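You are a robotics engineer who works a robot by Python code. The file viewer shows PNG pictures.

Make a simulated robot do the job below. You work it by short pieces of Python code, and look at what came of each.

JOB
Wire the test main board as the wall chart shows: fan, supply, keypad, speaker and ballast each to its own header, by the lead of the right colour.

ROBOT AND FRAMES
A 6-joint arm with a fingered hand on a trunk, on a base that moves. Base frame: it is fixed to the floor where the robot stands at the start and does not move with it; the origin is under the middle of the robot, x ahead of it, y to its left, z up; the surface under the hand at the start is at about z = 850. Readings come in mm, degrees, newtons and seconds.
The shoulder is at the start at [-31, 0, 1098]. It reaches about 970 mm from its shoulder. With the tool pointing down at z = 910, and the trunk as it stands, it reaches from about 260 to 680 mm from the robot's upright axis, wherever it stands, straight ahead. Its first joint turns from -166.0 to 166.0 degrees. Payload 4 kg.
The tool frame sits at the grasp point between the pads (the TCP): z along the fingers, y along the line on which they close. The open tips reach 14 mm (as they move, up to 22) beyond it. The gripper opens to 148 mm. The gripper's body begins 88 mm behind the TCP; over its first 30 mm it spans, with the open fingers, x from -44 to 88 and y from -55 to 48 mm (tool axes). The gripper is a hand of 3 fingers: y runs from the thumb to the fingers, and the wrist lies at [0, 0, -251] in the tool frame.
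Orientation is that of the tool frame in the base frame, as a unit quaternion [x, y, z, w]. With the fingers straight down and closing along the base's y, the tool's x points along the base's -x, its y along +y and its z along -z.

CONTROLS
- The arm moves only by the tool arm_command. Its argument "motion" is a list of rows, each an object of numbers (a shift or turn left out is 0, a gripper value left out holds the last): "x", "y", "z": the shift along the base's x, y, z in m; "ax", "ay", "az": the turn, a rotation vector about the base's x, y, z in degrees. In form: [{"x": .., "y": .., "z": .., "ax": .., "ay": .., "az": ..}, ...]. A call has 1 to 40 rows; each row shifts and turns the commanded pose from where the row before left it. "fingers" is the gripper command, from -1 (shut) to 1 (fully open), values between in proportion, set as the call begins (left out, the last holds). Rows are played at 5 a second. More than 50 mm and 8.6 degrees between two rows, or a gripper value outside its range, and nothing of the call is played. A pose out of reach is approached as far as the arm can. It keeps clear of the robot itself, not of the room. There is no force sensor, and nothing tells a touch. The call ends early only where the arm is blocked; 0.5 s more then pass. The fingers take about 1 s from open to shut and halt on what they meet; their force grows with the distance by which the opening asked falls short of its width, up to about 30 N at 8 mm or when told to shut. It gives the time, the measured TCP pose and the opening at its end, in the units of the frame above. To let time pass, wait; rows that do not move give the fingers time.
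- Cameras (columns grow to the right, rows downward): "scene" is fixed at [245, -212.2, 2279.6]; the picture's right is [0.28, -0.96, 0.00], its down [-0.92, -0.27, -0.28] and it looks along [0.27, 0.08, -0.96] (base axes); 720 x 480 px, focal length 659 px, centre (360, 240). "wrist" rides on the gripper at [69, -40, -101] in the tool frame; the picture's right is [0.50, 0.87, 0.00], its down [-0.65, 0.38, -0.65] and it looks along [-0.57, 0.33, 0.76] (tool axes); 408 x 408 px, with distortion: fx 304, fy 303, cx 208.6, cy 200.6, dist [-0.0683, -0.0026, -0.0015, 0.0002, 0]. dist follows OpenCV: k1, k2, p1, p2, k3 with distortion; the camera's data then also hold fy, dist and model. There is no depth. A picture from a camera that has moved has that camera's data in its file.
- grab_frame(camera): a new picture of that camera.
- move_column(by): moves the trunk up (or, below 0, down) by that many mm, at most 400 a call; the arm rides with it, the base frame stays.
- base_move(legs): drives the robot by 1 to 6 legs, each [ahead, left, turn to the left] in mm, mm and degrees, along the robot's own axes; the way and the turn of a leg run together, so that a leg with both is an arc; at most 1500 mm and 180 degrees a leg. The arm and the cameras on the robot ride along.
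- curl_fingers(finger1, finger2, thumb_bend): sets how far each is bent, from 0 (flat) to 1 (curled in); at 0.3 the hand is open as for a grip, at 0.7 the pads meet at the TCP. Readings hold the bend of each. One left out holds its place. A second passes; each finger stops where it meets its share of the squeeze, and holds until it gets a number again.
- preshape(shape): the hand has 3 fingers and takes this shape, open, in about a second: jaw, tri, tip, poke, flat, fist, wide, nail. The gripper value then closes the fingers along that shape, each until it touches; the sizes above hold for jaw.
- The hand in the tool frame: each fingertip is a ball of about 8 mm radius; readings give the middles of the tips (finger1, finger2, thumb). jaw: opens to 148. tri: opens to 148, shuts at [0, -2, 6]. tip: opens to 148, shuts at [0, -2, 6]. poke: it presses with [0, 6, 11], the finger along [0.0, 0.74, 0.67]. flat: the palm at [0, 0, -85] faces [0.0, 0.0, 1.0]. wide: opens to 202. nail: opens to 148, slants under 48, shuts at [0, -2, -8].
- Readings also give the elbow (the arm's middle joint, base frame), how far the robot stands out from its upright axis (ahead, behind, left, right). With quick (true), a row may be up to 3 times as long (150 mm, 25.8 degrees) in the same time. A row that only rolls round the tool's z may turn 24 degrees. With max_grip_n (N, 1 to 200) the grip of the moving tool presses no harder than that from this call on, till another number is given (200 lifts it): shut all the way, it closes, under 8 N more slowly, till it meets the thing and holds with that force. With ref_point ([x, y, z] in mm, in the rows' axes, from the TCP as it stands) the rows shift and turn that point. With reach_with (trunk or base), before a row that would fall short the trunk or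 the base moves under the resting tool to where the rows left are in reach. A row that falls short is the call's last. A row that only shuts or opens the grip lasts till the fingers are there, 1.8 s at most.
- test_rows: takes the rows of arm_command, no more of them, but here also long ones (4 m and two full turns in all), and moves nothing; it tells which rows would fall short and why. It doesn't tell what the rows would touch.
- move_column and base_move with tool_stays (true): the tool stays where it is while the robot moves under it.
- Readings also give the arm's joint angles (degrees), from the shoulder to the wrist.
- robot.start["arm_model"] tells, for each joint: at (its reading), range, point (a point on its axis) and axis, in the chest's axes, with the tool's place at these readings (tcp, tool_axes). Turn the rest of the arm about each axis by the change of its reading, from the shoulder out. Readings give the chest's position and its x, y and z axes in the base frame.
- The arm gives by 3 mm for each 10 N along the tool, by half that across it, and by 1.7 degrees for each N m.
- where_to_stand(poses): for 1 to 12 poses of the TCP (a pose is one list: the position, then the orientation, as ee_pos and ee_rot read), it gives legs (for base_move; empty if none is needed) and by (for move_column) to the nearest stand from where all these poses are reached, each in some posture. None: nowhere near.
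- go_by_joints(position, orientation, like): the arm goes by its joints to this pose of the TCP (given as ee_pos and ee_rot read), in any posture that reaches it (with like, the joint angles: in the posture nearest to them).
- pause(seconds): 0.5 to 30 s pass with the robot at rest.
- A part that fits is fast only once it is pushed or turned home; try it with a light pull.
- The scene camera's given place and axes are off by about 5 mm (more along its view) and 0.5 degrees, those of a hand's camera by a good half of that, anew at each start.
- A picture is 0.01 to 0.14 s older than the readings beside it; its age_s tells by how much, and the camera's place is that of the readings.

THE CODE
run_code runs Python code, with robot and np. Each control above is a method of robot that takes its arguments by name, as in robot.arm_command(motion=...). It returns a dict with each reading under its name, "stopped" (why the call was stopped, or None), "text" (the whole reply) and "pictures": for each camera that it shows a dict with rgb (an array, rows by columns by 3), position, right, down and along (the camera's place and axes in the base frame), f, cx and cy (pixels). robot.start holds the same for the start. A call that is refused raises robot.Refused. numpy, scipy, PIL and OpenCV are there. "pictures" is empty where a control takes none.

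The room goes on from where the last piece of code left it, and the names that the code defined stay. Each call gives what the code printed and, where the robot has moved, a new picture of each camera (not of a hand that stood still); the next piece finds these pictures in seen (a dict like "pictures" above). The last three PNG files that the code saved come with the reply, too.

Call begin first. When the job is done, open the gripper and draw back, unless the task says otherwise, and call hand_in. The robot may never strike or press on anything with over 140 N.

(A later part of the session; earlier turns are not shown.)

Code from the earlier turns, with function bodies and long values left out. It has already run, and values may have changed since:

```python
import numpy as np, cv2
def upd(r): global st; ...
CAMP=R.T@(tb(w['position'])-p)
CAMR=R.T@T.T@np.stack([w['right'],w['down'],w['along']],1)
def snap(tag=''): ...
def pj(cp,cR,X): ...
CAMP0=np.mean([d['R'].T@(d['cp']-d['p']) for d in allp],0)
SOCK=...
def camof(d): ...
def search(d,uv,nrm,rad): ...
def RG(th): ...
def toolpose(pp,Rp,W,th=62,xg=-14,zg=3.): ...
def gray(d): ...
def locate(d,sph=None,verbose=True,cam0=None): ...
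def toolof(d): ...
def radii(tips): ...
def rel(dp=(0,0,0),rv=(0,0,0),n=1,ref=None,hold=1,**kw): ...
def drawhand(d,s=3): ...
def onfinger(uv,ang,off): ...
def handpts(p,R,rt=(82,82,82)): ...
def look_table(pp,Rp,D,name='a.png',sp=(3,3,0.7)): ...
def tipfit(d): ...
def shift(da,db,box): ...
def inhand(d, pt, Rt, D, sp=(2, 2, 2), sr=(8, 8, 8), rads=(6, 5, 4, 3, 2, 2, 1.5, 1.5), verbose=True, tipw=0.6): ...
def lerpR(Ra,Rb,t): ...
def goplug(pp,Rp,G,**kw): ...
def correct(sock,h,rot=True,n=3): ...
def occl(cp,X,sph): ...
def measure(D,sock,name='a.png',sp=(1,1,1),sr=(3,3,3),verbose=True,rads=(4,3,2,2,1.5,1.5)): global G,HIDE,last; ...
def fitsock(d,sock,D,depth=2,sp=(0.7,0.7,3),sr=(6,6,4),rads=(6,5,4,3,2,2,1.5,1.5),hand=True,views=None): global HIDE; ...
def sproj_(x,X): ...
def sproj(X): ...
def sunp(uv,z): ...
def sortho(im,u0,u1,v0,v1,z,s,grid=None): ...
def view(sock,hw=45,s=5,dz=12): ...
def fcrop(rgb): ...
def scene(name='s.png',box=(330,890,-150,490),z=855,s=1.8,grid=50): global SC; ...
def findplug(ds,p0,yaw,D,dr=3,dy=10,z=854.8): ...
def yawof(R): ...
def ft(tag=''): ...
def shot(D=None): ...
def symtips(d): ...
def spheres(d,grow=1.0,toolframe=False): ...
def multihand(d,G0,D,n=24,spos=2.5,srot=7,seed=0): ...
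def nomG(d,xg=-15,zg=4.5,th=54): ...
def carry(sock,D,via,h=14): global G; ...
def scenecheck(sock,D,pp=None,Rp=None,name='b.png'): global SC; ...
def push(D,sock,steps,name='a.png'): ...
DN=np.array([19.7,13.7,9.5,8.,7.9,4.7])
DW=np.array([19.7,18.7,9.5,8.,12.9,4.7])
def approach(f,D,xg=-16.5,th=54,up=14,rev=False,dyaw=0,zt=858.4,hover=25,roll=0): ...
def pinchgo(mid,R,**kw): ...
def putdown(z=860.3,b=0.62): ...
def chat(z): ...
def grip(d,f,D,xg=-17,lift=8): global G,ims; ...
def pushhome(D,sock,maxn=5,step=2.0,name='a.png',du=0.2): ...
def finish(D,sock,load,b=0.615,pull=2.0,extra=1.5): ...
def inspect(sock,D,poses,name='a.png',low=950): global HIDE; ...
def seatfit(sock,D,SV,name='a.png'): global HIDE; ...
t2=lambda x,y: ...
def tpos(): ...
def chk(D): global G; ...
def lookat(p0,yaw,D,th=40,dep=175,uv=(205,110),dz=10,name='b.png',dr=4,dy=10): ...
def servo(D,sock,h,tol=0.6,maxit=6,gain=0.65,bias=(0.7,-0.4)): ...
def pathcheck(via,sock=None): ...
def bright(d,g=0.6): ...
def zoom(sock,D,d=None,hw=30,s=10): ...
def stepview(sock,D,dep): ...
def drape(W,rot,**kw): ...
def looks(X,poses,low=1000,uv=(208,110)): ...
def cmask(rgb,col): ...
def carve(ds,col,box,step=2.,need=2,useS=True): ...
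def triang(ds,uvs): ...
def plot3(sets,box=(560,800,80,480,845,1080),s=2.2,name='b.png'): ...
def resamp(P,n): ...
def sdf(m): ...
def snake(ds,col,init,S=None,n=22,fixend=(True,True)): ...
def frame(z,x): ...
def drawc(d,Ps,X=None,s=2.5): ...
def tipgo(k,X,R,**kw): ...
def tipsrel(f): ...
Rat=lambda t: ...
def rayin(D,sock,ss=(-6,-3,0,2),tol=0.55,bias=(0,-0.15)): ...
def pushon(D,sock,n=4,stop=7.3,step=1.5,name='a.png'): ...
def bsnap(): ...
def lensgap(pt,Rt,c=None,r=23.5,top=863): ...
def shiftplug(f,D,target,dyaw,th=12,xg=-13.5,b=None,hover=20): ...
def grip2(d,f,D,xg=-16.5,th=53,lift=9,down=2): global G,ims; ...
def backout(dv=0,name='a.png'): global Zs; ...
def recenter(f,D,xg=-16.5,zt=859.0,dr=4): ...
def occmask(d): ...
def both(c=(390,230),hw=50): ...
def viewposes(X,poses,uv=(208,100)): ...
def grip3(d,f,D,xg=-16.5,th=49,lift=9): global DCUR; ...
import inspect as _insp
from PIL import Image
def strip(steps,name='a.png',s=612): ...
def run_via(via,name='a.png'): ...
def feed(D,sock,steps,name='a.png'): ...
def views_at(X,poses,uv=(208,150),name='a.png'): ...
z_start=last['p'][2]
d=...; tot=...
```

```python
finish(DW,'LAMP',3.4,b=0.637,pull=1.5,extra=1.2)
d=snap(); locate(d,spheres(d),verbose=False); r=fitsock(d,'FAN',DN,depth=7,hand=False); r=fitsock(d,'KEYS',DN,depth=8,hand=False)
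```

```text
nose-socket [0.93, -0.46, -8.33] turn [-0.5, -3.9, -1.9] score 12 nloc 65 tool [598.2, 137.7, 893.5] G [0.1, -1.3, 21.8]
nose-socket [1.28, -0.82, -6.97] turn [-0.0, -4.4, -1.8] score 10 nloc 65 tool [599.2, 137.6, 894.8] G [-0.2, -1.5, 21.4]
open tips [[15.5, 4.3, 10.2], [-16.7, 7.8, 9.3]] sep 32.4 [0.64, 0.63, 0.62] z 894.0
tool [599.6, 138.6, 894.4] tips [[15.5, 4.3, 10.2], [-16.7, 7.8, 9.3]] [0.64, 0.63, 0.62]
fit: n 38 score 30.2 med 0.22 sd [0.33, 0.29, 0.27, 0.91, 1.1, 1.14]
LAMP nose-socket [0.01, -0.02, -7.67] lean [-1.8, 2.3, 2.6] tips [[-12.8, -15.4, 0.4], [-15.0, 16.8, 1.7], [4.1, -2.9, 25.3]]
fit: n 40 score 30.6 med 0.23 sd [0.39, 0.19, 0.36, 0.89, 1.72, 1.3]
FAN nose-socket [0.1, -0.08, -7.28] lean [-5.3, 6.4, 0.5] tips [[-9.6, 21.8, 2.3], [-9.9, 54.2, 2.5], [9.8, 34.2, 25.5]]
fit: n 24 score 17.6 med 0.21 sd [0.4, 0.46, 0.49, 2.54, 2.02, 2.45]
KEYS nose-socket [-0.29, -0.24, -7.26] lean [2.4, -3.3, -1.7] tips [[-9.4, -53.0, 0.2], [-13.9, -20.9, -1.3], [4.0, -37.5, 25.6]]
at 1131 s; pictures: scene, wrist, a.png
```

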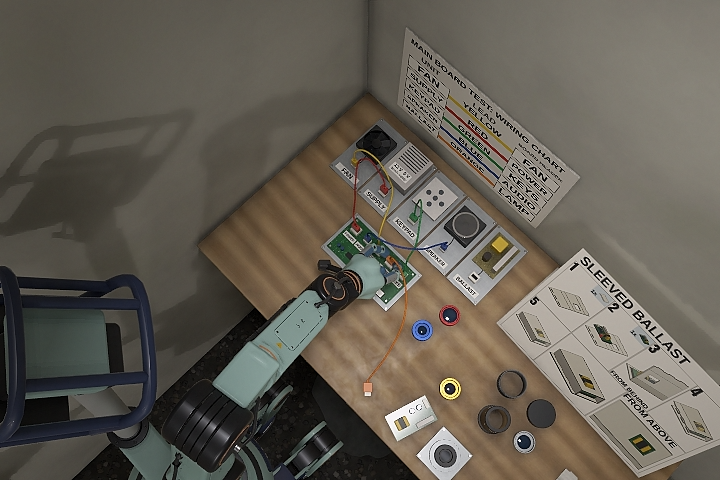

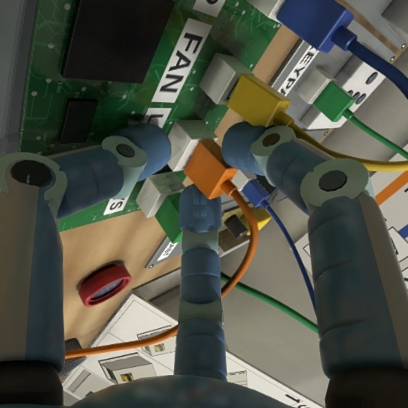

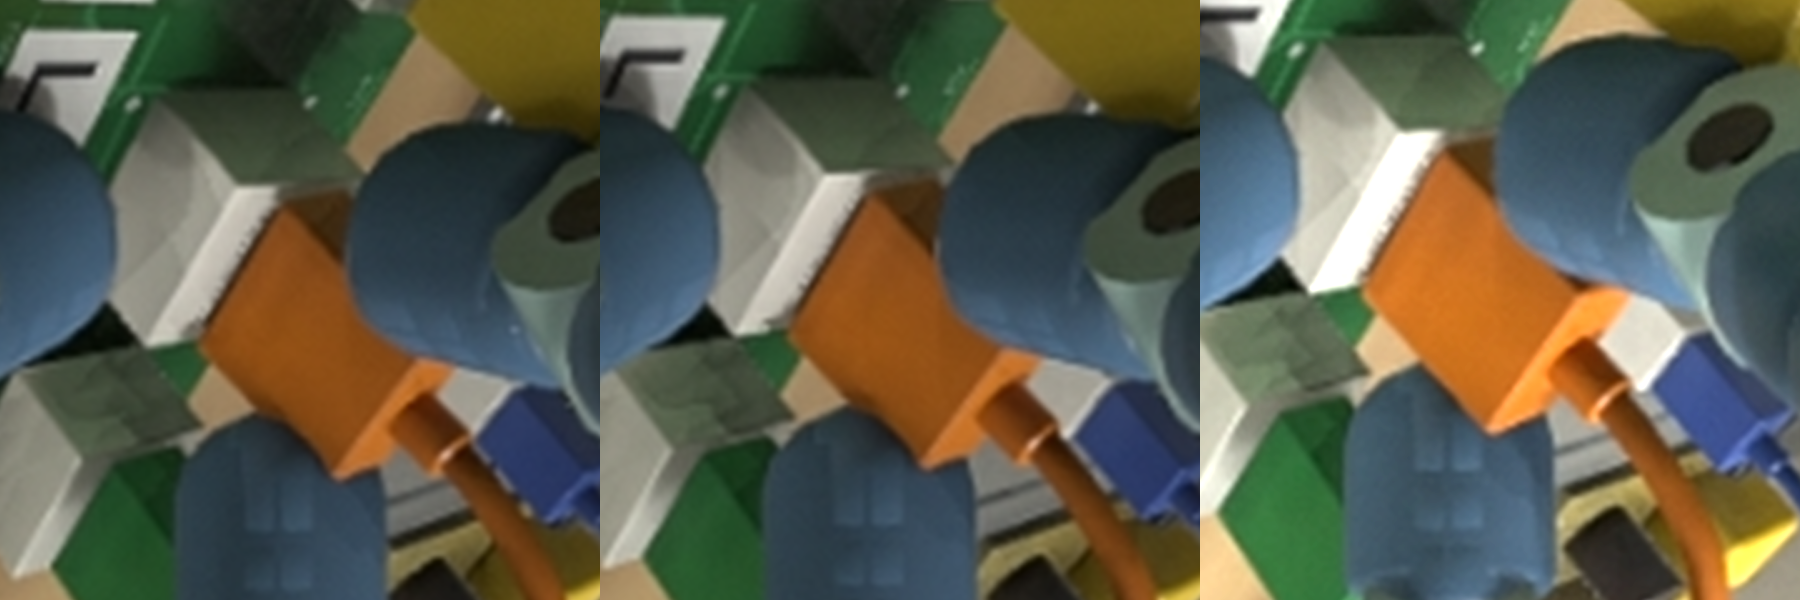

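```python
def truetool(d):
    locate(d,spheres(d),verbose=False)
    cp,cR=camof(d)
    Rt=cR@CAMR.T; return cp-Rt@CAMP,Rt
d=snap(); pt,Rt=truetool(d); print(pt,d['p'],np.round(Rt,3),np.round(d['R'],3),d['tips'])
MIDC=np.array([0,4.8,7.5])
print('closed mid - sock',pt+Rt@MIDC-SOCK['LAMP'])
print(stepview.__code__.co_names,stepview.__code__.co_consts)
```

```text
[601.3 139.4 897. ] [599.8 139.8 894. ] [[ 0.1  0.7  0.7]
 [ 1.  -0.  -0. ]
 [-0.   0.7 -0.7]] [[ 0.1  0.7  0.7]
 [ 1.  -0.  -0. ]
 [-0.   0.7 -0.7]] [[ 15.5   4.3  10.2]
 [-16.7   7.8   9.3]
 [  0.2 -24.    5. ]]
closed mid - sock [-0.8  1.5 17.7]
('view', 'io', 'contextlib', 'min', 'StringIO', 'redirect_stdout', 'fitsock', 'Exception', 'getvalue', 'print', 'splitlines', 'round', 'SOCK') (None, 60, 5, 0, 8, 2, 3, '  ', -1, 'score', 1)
at 1131 s; pictures: none, as the robot has not moved
```

```python
d=snap(); cp,cR=camof(d); cp=cp.copy(); cR=cR.copy()
Tc=d['R'].T@(cp-d['p']); Rc=d['R'].T@cR
print(Tc,CAMP,CAMP0,np.abs(Rc-CAMR).max())
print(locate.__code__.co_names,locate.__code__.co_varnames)
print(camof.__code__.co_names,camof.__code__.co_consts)
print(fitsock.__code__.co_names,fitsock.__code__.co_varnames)
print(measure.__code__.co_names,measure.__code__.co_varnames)
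out_=locate(d,spheres(d)); print(d.keys(), camof(d)[0]-cp)
print(type(out_))
```

```text
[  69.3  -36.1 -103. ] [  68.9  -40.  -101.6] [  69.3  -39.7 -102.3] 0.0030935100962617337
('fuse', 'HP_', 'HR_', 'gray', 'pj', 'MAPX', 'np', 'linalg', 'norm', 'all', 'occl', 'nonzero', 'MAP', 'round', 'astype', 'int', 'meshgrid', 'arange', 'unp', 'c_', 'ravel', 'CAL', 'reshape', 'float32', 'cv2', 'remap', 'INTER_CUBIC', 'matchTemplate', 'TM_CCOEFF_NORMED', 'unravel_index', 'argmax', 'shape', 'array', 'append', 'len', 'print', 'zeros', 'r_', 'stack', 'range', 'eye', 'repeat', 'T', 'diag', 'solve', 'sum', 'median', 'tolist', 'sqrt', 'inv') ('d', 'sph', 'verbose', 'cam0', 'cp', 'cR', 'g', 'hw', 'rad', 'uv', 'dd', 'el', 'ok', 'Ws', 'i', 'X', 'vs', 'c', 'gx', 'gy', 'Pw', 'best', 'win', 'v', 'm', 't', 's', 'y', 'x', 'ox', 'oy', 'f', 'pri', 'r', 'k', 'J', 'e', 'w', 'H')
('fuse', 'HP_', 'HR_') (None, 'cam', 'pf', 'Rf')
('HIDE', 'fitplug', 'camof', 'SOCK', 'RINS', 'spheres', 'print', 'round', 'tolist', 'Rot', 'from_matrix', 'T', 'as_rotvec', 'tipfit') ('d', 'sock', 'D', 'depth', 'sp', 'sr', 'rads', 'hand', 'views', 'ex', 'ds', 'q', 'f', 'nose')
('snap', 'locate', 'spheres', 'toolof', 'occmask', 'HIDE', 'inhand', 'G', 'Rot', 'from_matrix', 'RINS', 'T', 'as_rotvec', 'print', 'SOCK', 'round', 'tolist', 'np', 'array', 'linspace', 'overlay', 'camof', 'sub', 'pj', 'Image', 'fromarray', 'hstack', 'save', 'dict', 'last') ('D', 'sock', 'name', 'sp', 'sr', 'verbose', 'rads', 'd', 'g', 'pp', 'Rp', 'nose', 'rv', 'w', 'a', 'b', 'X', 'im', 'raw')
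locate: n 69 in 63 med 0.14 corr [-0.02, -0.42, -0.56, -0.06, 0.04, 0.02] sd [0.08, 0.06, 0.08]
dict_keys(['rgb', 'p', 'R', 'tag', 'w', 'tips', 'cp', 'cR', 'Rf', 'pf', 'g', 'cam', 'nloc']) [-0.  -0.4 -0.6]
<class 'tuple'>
at 1131 s; pictures: none, as the robot has not moved
```

```python
def truetool(d):
    locate(d,spheres(d),verbose=False)
    return toolof(d)
def mid_to(sock,h,off=(0,0),n=1,tol=0.7,maxit=3):
    for i in range(maxit):
        d=snap(); pt,Rt=truetool(d)
        e=SOCK[sock]+np.array([off[0],off[1],h])-(pt+Rt@MIDC)
        print(' err',np.round(e,1),'nloc',d.get('nloc'))
        if np.linalg.norm(e)<tol: break
        rel(e,n=max(n,int(np.linalg.norm(e)/6)+1))
    return snap()
d=snap(); pt,Rt=truetool(d); print(pt,pt+Rt@MIDC-SOCK['LAMP'])
ims=[]
rel([-1,-0.5,5]); d=snap(); ims.append(d['rgb']); ft()
d=mid_to('LAMP',29.5); ims.append(d['rgb']); ft()
r=fitsock(d,'LAMP',DW,depth=8) if locate(d,spheres(d),verbose=False) else None
r=fitsock(d,'FAN',DN,depth=7,hand=False); r=fitsock(d,'KEYS',DN,depth=8,hand=False)
Image.fromarray(np.hstack([np.array(Image.fromarray(i[30:290,80:340]).resize((780,780),Image.BICUBIC)) for i in ims])).save('a.png')
```

```text
[599.9 138.4 894.1] [-2.3  0.5 14.7]
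 tips [[15.4, 10.1, 8.9], [-16.5, 8.8, 10.1]] sep 31.9 [0.63, 0.62, 0.62] z 898.1
 err [ 3.5  1.  11.3] nloc 62
 err [-0.4  0.3 -0.1] nloc 76
 tips [[16.3, 8.1, 8.2], [-18.2, 10.0, 7.9]] sep 34.6 [0.64, 0.63, 0.62] z 908.5
fit: n 59 score 39.1 med 0.23 sd [0.34, 0.25, 0.33, 0.76, 1.07, 1.25]
LAMP nose-socket [0.1, -0.1, -7.64] lean [4.5, 0.1, -0.2] tips [[-29.3, -18.8, -3.9], [-33.7, 15.4, -3.4], [-11.1, -2.4, 22.5]]
fit: n 58 score 44.4 med 0.18 sd [0.39, 0.18, 0.42, 0.73, 1.24, 1.16]
FAN nose-socket [0.09, -0.22, -6.8] lean [-3.9, 3.4, -2.4] tips [[-28.6, 22.5, -2.8], [-28.0, 57.1, -3.6], [-6.7, 37.1, 21.8]]
fit: n 25 score 16.1 med 0.27 sd [0.46, 0.42, 0.76, 2.45, 2.22, 2.45]
KEYS nose-socket [0.18, 0.19, -8.14] lean [-0.1, 1.7, 0.3] tips [[-31.4, -51.5, -3.0], [-33.0, -17.0, -2.2], [-11.1, -36.8, 22.9]]
at 1134 s; pictures: scene, wrist, a.png
```

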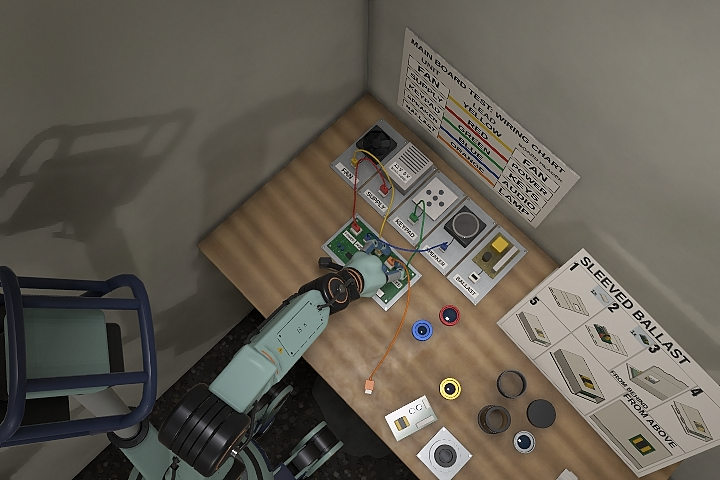

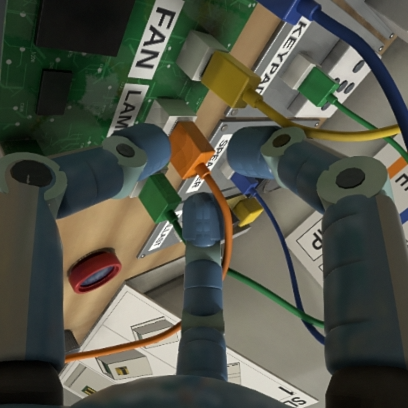

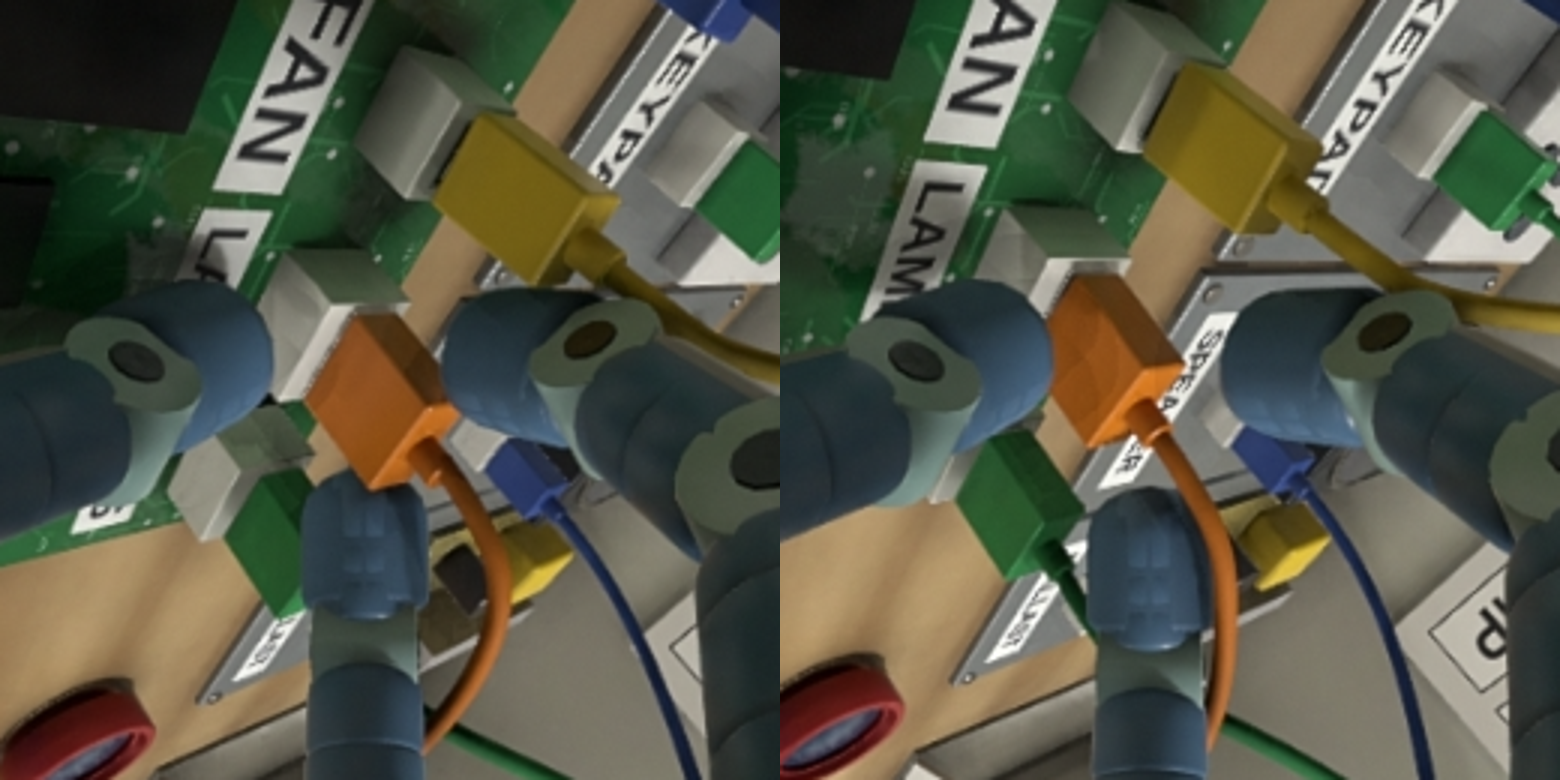

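```python
def crop(d,sock,dz=10,hw=55,s=5):
    cp,cR=camof(d)
    c=np.array(pj(np.atleast_2d(SOCK[sock]+np.array([0,0,dz])),cp,cR)).reshape(-1)[:2] if True else None
    x,y=int(round(c[0])),int(round(c[1]))
    im=np.pad(d['rgb'],((hw,hw),(hw,hw),(0,0)))[max(y,0):max(y,0)+2*hw,max(x,0):max(x,0)+2*hw]
    im=np.clip((im/255.)**0.75*255*1.1,0,255).astype(np.uint8)
    return np.array(Image.fromarray(im).resize((2*hw*s,2*hw*s),Image.BICUBIC))
def savegrid(ims,name='a.png',n=3):
    ims=list(ims)
    while len(ims)%n: ims.append(np.zeros_like(ims[0]))
    Image.fromarray(np.vstack([np.hstack(ims[i:i+n]) for i in range(0,len(ims),n)])).save(name)
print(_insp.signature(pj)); print(pj(np.atleast_2d(SOCK['LAMP']),*camof(d)))
def look1(sock,D,dep=7.5):
    d=snap(); pt,Rt=truetool(d)
    tp=np.array(d['tips'])[:2]; w=pt+tp@Rt.T-SOCK[sock]
    print('  tips-sock',np.round(w,1).tolist(),'tool z',round(pt[2],1))
    try: fitsock(d,sock,D,depth=dep,hand=False)
    except Exception as e: print(e)
    return d,crop(d,sock)
ims=[]
r=robot.curl_fingers(finger1=0.70,finger2=0.70)
d,im=look1('LAMP',DW); ims.append(im); ft()
savegrid(ims)
```

```text
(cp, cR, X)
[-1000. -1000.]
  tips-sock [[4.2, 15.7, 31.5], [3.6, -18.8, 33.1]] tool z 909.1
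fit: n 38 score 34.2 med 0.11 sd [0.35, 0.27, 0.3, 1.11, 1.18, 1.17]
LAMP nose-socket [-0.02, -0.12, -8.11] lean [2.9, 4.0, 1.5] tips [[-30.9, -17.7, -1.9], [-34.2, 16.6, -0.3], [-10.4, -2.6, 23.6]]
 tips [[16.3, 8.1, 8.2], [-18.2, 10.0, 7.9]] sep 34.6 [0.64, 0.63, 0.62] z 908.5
at 1135 s; pictures: scene, wrist, a.png
```

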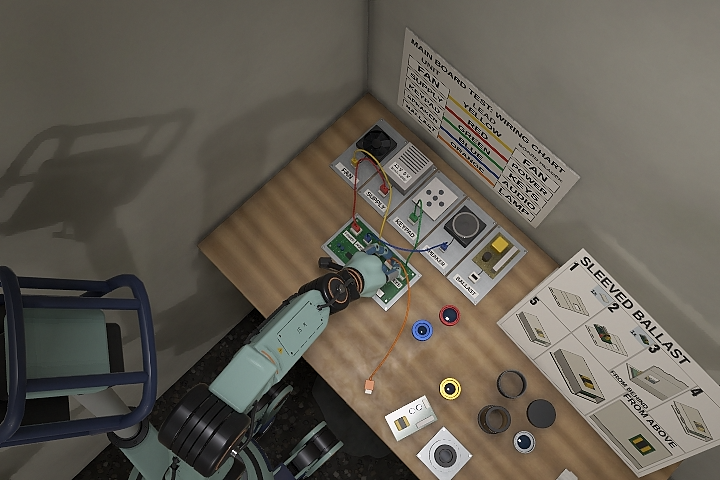

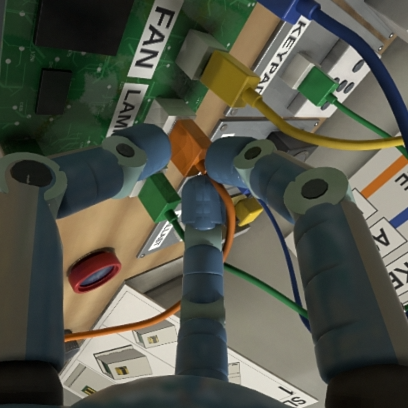

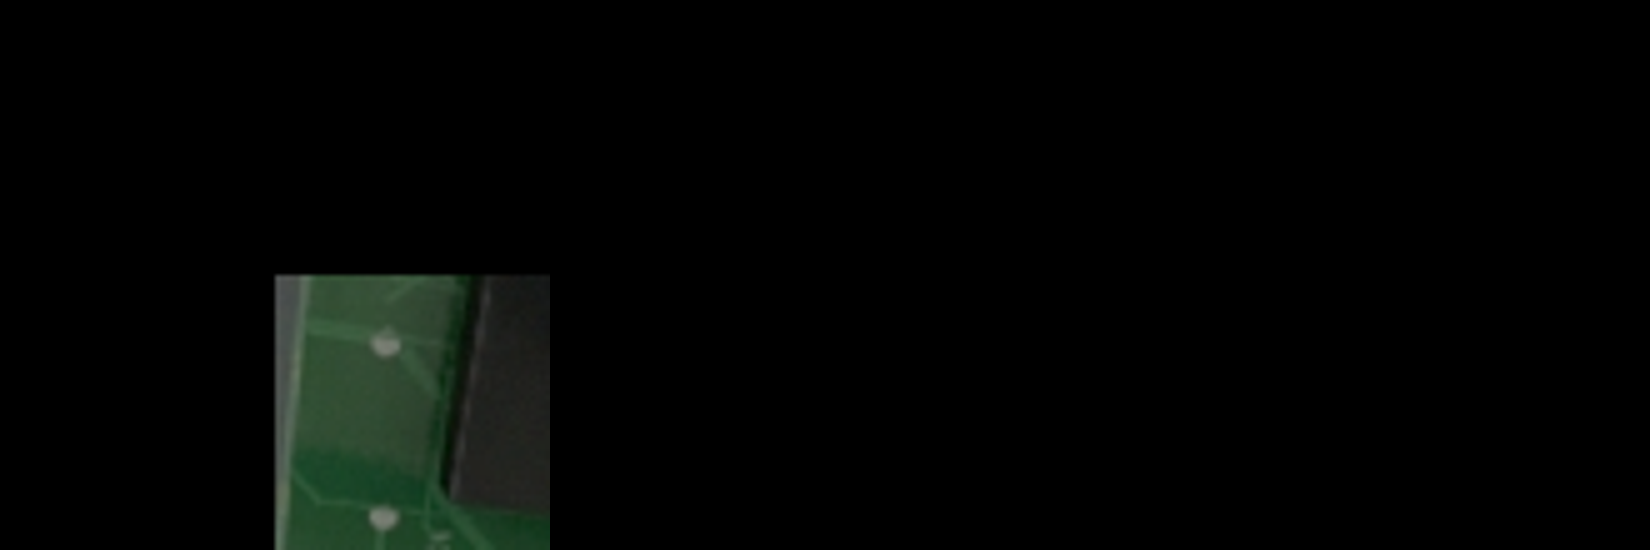

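```python
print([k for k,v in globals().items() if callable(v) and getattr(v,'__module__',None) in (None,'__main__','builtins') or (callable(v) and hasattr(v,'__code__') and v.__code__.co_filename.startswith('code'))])
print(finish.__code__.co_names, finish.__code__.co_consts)
def crop(d,sock,dz=10,hw=50,s=6):
    cp,cR=camof(d)
    c=np.array(pj(cp,cR,SOCK[sock]+np.array([0,0,dz]))).reshape(-1)[:2]
    x,y=int(round(c[0])),int(round(c[1]))
    im=np.pad(d['rgb'],((hw,hw),(hw,hw),(0,0)))[max(y,0):max(y,0)+2*hw,max(x,0):max(x,0)+2*hw]
    im=np.clip((im/255.)**0.75*255*1.1,0,255).astype(np.uint8)
    return np.array(Image.fromarray(im).resize((2*hw*s,2*hw*s),Image.BICUBIC))
rel(hold=1)
d,im=look1('LAMP',DW); ft(); savegrid([im])
```

```text
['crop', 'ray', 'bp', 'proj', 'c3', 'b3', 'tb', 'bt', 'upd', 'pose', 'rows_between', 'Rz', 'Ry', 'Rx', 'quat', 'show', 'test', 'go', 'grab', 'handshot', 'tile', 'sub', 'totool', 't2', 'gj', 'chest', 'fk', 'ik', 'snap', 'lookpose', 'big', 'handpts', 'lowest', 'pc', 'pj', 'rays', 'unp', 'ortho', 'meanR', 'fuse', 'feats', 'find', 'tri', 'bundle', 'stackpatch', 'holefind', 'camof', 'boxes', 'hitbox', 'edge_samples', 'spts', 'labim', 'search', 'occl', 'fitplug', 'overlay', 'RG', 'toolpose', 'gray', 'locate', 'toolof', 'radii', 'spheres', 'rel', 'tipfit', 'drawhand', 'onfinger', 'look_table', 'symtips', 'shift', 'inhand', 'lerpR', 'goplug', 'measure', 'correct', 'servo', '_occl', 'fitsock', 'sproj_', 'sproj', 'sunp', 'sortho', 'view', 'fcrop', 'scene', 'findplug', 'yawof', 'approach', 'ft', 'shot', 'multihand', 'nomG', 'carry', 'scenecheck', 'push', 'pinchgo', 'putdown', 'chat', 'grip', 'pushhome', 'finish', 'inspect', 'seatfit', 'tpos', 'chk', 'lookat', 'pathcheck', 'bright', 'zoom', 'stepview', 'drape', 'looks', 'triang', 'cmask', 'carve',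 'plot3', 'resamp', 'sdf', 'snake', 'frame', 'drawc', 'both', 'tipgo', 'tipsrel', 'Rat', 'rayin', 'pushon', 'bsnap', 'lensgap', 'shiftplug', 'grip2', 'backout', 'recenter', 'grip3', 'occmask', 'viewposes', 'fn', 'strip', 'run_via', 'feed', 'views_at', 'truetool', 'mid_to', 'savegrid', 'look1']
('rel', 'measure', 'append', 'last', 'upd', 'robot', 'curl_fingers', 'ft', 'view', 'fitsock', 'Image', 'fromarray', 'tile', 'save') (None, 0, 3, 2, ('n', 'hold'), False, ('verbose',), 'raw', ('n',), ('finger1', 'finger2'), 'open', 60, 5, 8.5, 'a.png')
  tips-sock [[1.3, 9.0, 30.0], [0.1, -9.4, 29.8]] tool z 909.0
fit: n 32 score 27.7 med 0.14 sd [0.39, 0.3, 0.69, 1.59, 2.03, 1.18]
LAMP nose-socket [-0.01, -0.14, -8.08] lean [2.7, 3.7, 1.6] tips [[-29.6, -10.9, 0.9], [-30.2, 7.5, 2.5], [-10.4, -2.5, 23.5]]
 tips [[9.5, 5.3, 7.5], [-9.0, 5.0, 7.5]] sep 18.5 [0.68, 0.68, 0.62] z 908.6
at 1136 s; pictures: scene, wrist, a.png
```

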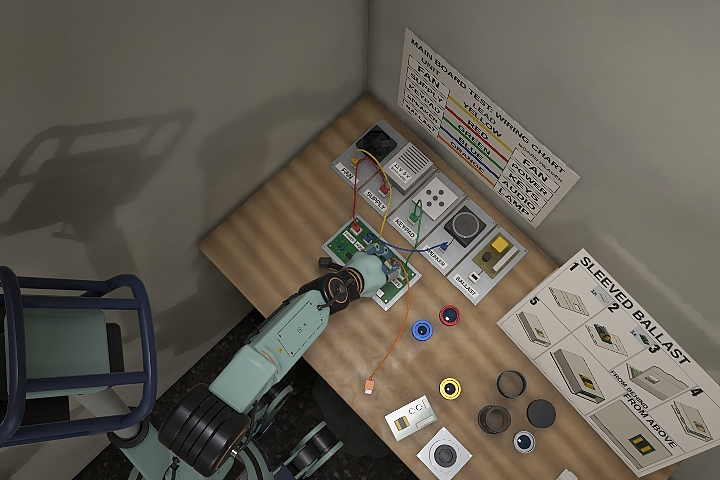

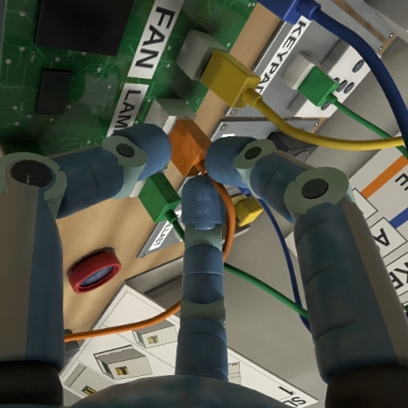

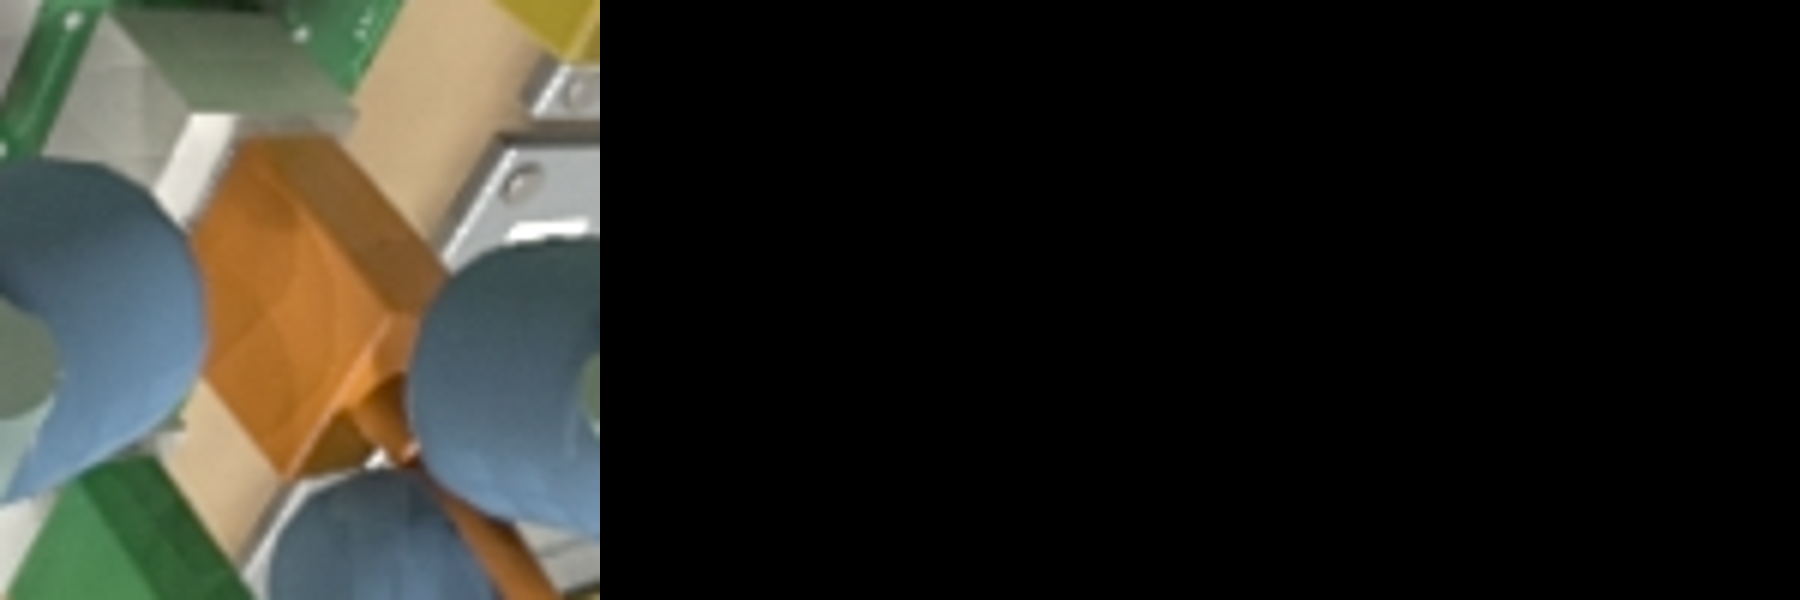

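```python
ims=[]
for i in range(4):
    rel([0,0,-2]); d,im=look1('LAMP',DW,8); ims.append(im); ft()
savegrid(ims,n=2)
```

```text
tips-sock [[1.3, 10.1, 29.1], [-0.5, -7.6, 29.2]] tool z 908.2
fit: n 31 score 27.1 med 0.15 sd [0.4, 0.31, 0.81, 1.71, 2.17, 1.22]
LAMP nose-socket [-0.04, -0.17, -8.5] lean [0.0, 3.8, 1.3] tips [[-29.6, -10.3, 1.0], [-29.6, 7.3, 3.1], [-10.0, -2.6, 23.4]]
 tips [[9.5, 5.3, 7.5], [-8.2, 4.7, 6.9]] sep 17.7 [0.69, 0.69, 0.62] z 908.5
  tips-sock [[-1.1, 7.9, 30.0], [-1.1, -7.5, 30.1]] tool z 908.7
fit: n 34 score 29.5 med 0.12 sd [0.36, 0.29, 0.59, 1.29, 1.74, 1.2]
LAMP nose-socket [-0.05, -0.15, -8.77] lean [-1.0, 2.6, 0.9] tips [[-30.8, -7.4, 2.7], [-30.6, 8.0, 2.9], [-11.2, -1.2, 23.0]]
 tips [[8.0, 3.8, 5.7], [-7.4, 4.4, 6.2]] sep 15.4 [0.69, 0.7, 0.62] z 909.2
  tips-sock [[0.2, 6.9, 29.0], [-0.4, -9.0, 27.9]] tool z 906.2
fit: n 31 score 27.6 med 0.12 sd [0.4, 0.31, 0.83, 1.69, 2.21, 1.21]
LAMP nose-socket [0.04, -0.05, -8.89] lean [1.2, 3.9, 1.5] tips [[-29.6, -7.8, 2.3], [-28.9, 8.1, 3.2], [-8.3, -2.1, 23.1]]
 tips [[7.0, 5.6, 5.3], [-8.9, 5.0, 6.3]] sep 15.9 [0.7, 0.69, 0.62] z 906.6
  tips-sock [[-0.3, 6.0, 29.1], [0.1, -7.7, 27.2]] tool z 905.8
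fit: n 32 score 25.9 med 0.16 sd [0.43, 0.33, 1.05, 2.06, 2.56, 1.22]
LAMP nose-socket [0.06, -0.02, -7.99] lean [2.2, 5.2, 1.2] tips [[-28.7, -7.4, 3.6], [-27.3, 6.3, 3.3], [-6.3, -2.7, 24.2]]
 tips [[5.7, 6.3, 5.3], [-7.9, 5.8, 7.5]] sep 13.8 [0.69, 0.68, 0.62] z 904.0
at 1139 s; pictures: scene, wrist, a.png
```

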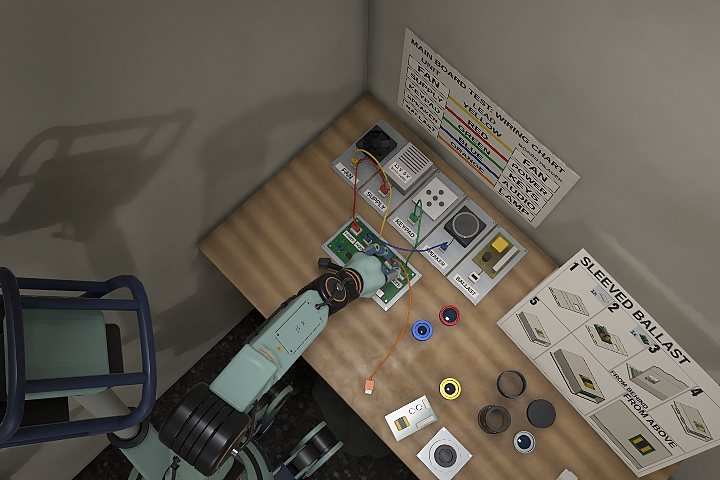

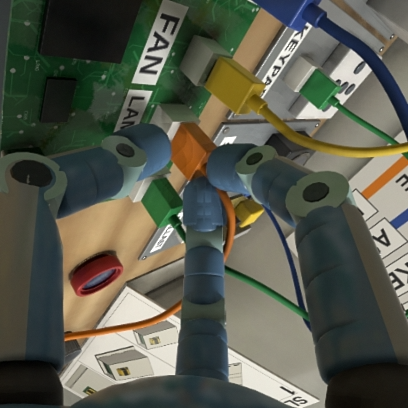

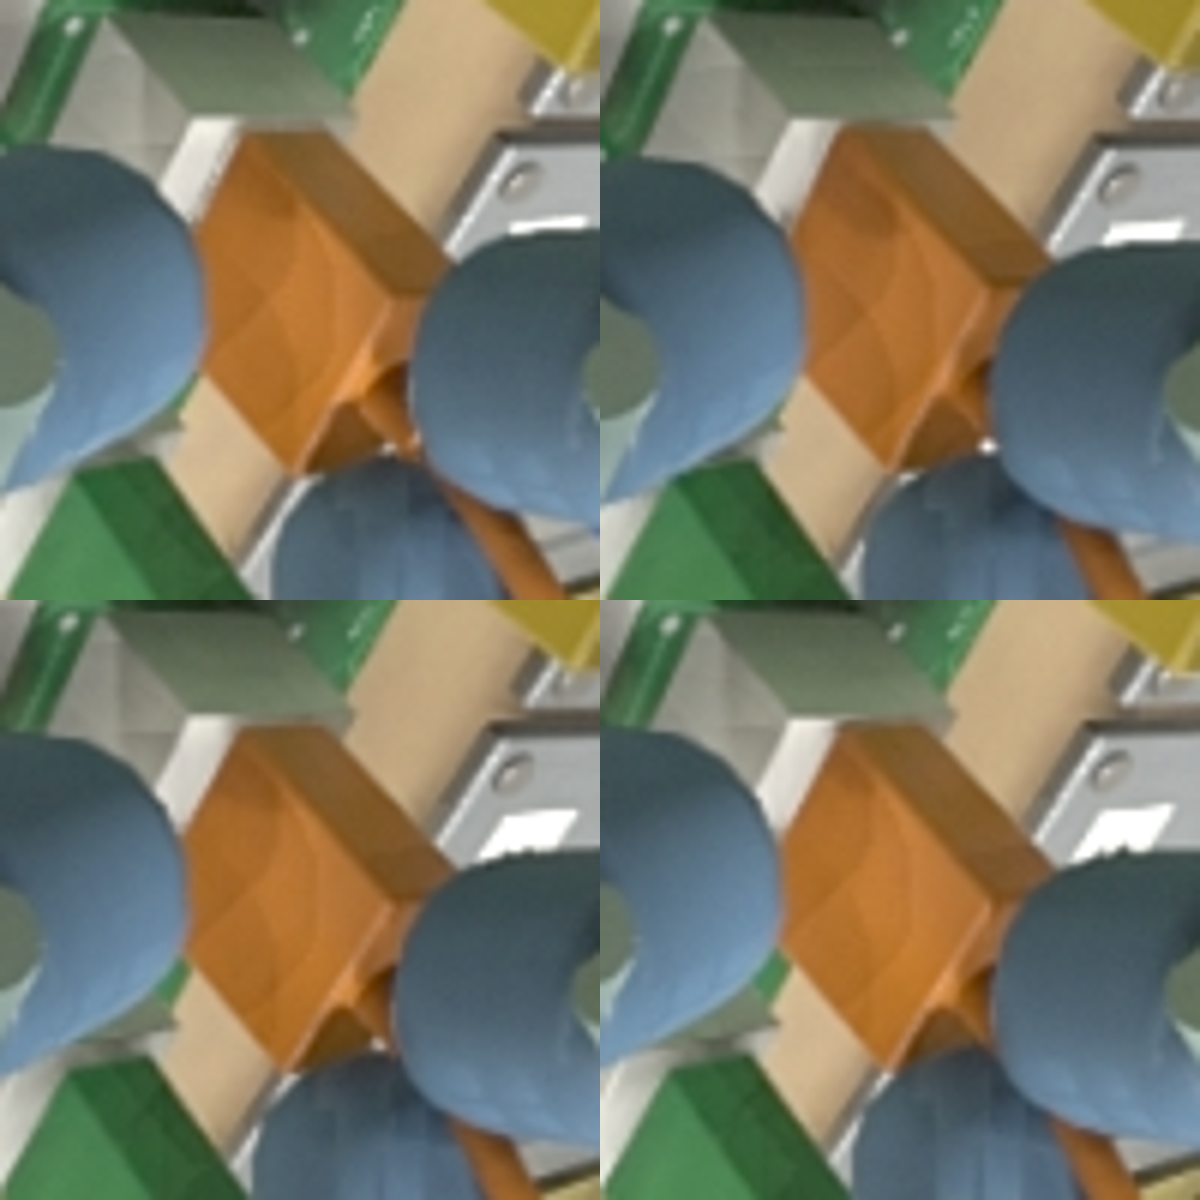

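```python
ims=[]
rel([0,0,4.5],n=2); d,im=look1('LAMP',DW,8); ims.append(im); ft()
upd(robot.curl_fingers(finger1=0.635,finger2=0.635)); d,im=look1('LAMP',DW,8); ims.append(im); ft()
rel([-8,0,1]); d,im=look1('LAMP',DW,8); ims.append(im); ft()
fitsock(d,'FAN',DN,depth=7,hand=False); fitsock(d,'KEYS',DN,depth=8,hand=False)
savegrid(ims,n=3)
```

```text
tips-sock [[0.8, 7.2, 29.5], [-0.6, -8.3, 28.4]] tool z 906.4
fit: n 32 score 27.5 med 0.13 sd [0.4, 0.31, 0.79, 1.69, 2.16, 1.2]
LAMP nose-socket [0.06, -0.03, -9.1] lean [1.5, 3.3, 1.6] tips [[-30.4, -8.2, 1.3], [-29.5, 7.2, 3.0], [-9.0, -2.8, 23.3]]
 tips [[6.8, 6.5, 5.7], [-8.7, 5.2, 6.2]] sep 15.6 [0.7, 0.69, 0.62] z 907.7
  tips-sock [[4.6, 18.9, 31.9], [3.8, -17.7, 32.1]] tool z 905.7
fit: n 55 score 39.5 med 0.2 sd [0.32, 0.26, 0.31, 0.72, 1.04, 1.12]
LAMP nose-socket [0.16, 0.04, -8.58] lean [0.2, 0.4, 1.3] tips [[-32.4, -19.0, -4.6], [-32.8, 17.6, -2.9], [-9.0, -2.2, 22.5]]
 tips [[18.7, 11.0, 5.6], [-17.9, 11.8, 6.2]] sep 36.6 [0.63, 0.63, 0.62] z 906.2
  tips-sock [[-3.9, 18.7, 33.1], [-5.9, -18.4, 32.8]] tool z 906.9
fit: n 58 score 44.9 med 0.18 sd [0.32, 0.25, 0.31, 0.73, 1.06, 1.01]
LAMP nose-socket [0.19, 0.06, -8.64] lean [0.5, 0.6, 1.4] tips [[-33.5, -19.1, 4.1], [-33.6, 18.0, 6.9], [-10.1, -2.3, 31.2]]
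 tips [[18.7, 11.0, 5.6], [-18.5, 10.7, 5.9]] sep 37.2 [0.63, 0.63, 0.62] z 906.5
fit: n 52 score 38.6 med 0.16 sd [0.39, 0.18, 0.37, 0.8, 1.35, 1.31]
FAN nose-socket [0.06, -0.21, -7.36] lean [-3.5, 5.2, -1.6] tips [[-30.8, 19.7, 7.0], [-28.2, 56.8, 7.7], [-4.2, 36.2, 31.2]]
fit: n 26 score 13.3 med 0.64 sd [0.45, 0.44, 0.57, 2.57, 2.45, 2.6]
KEYS nose-socket [0.03, 0.09, -6.63] lean [-2.3, 0.8, 1.5] tips [[-33.8, -53.2, 3.2], [-32.0, -16.1, 6.0], [-9.4, -37.6, 30.2]]
at 1142 s; pictures: scene, wrist, a.png
```

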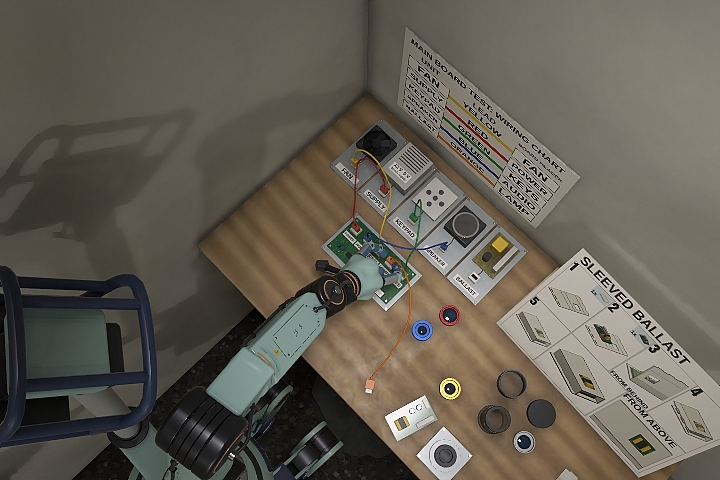

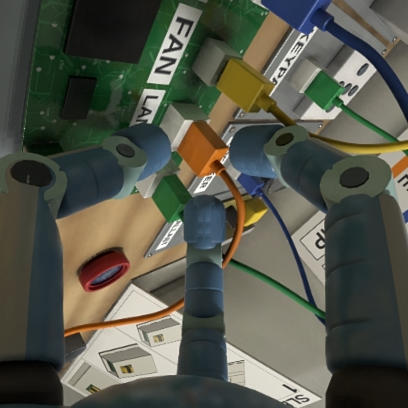

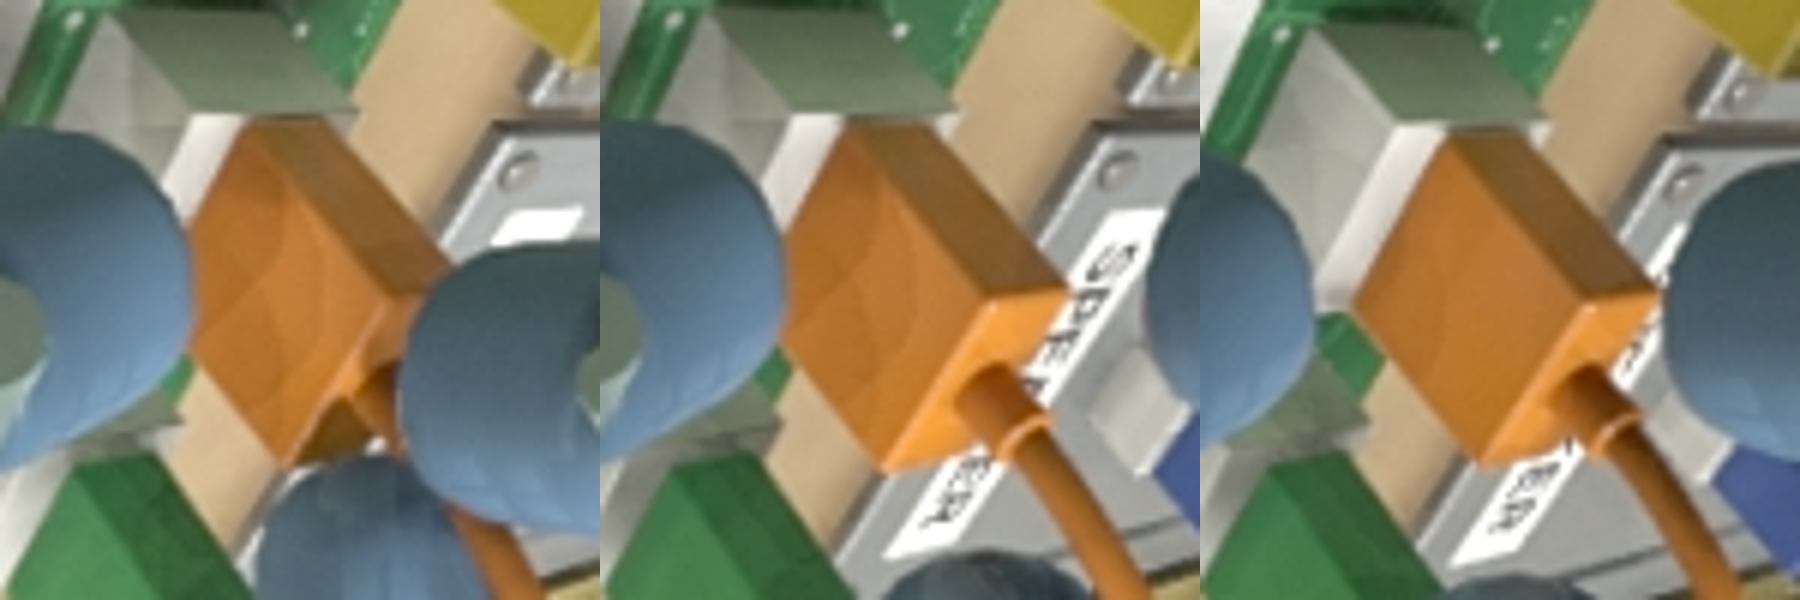

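```python
d=strip([[-14,2,0],[-14,6,0],[-14,14,0]])
o=scene('b.png',box=(330,760,-80,420),s=2.2)
```

```text
[580.1 140.1 907.3]
[566.6 145.5 905.4]
[550.3 159.5 905.4]
at 1144 s; pictures: scene, wrist, a.png, b.png
```

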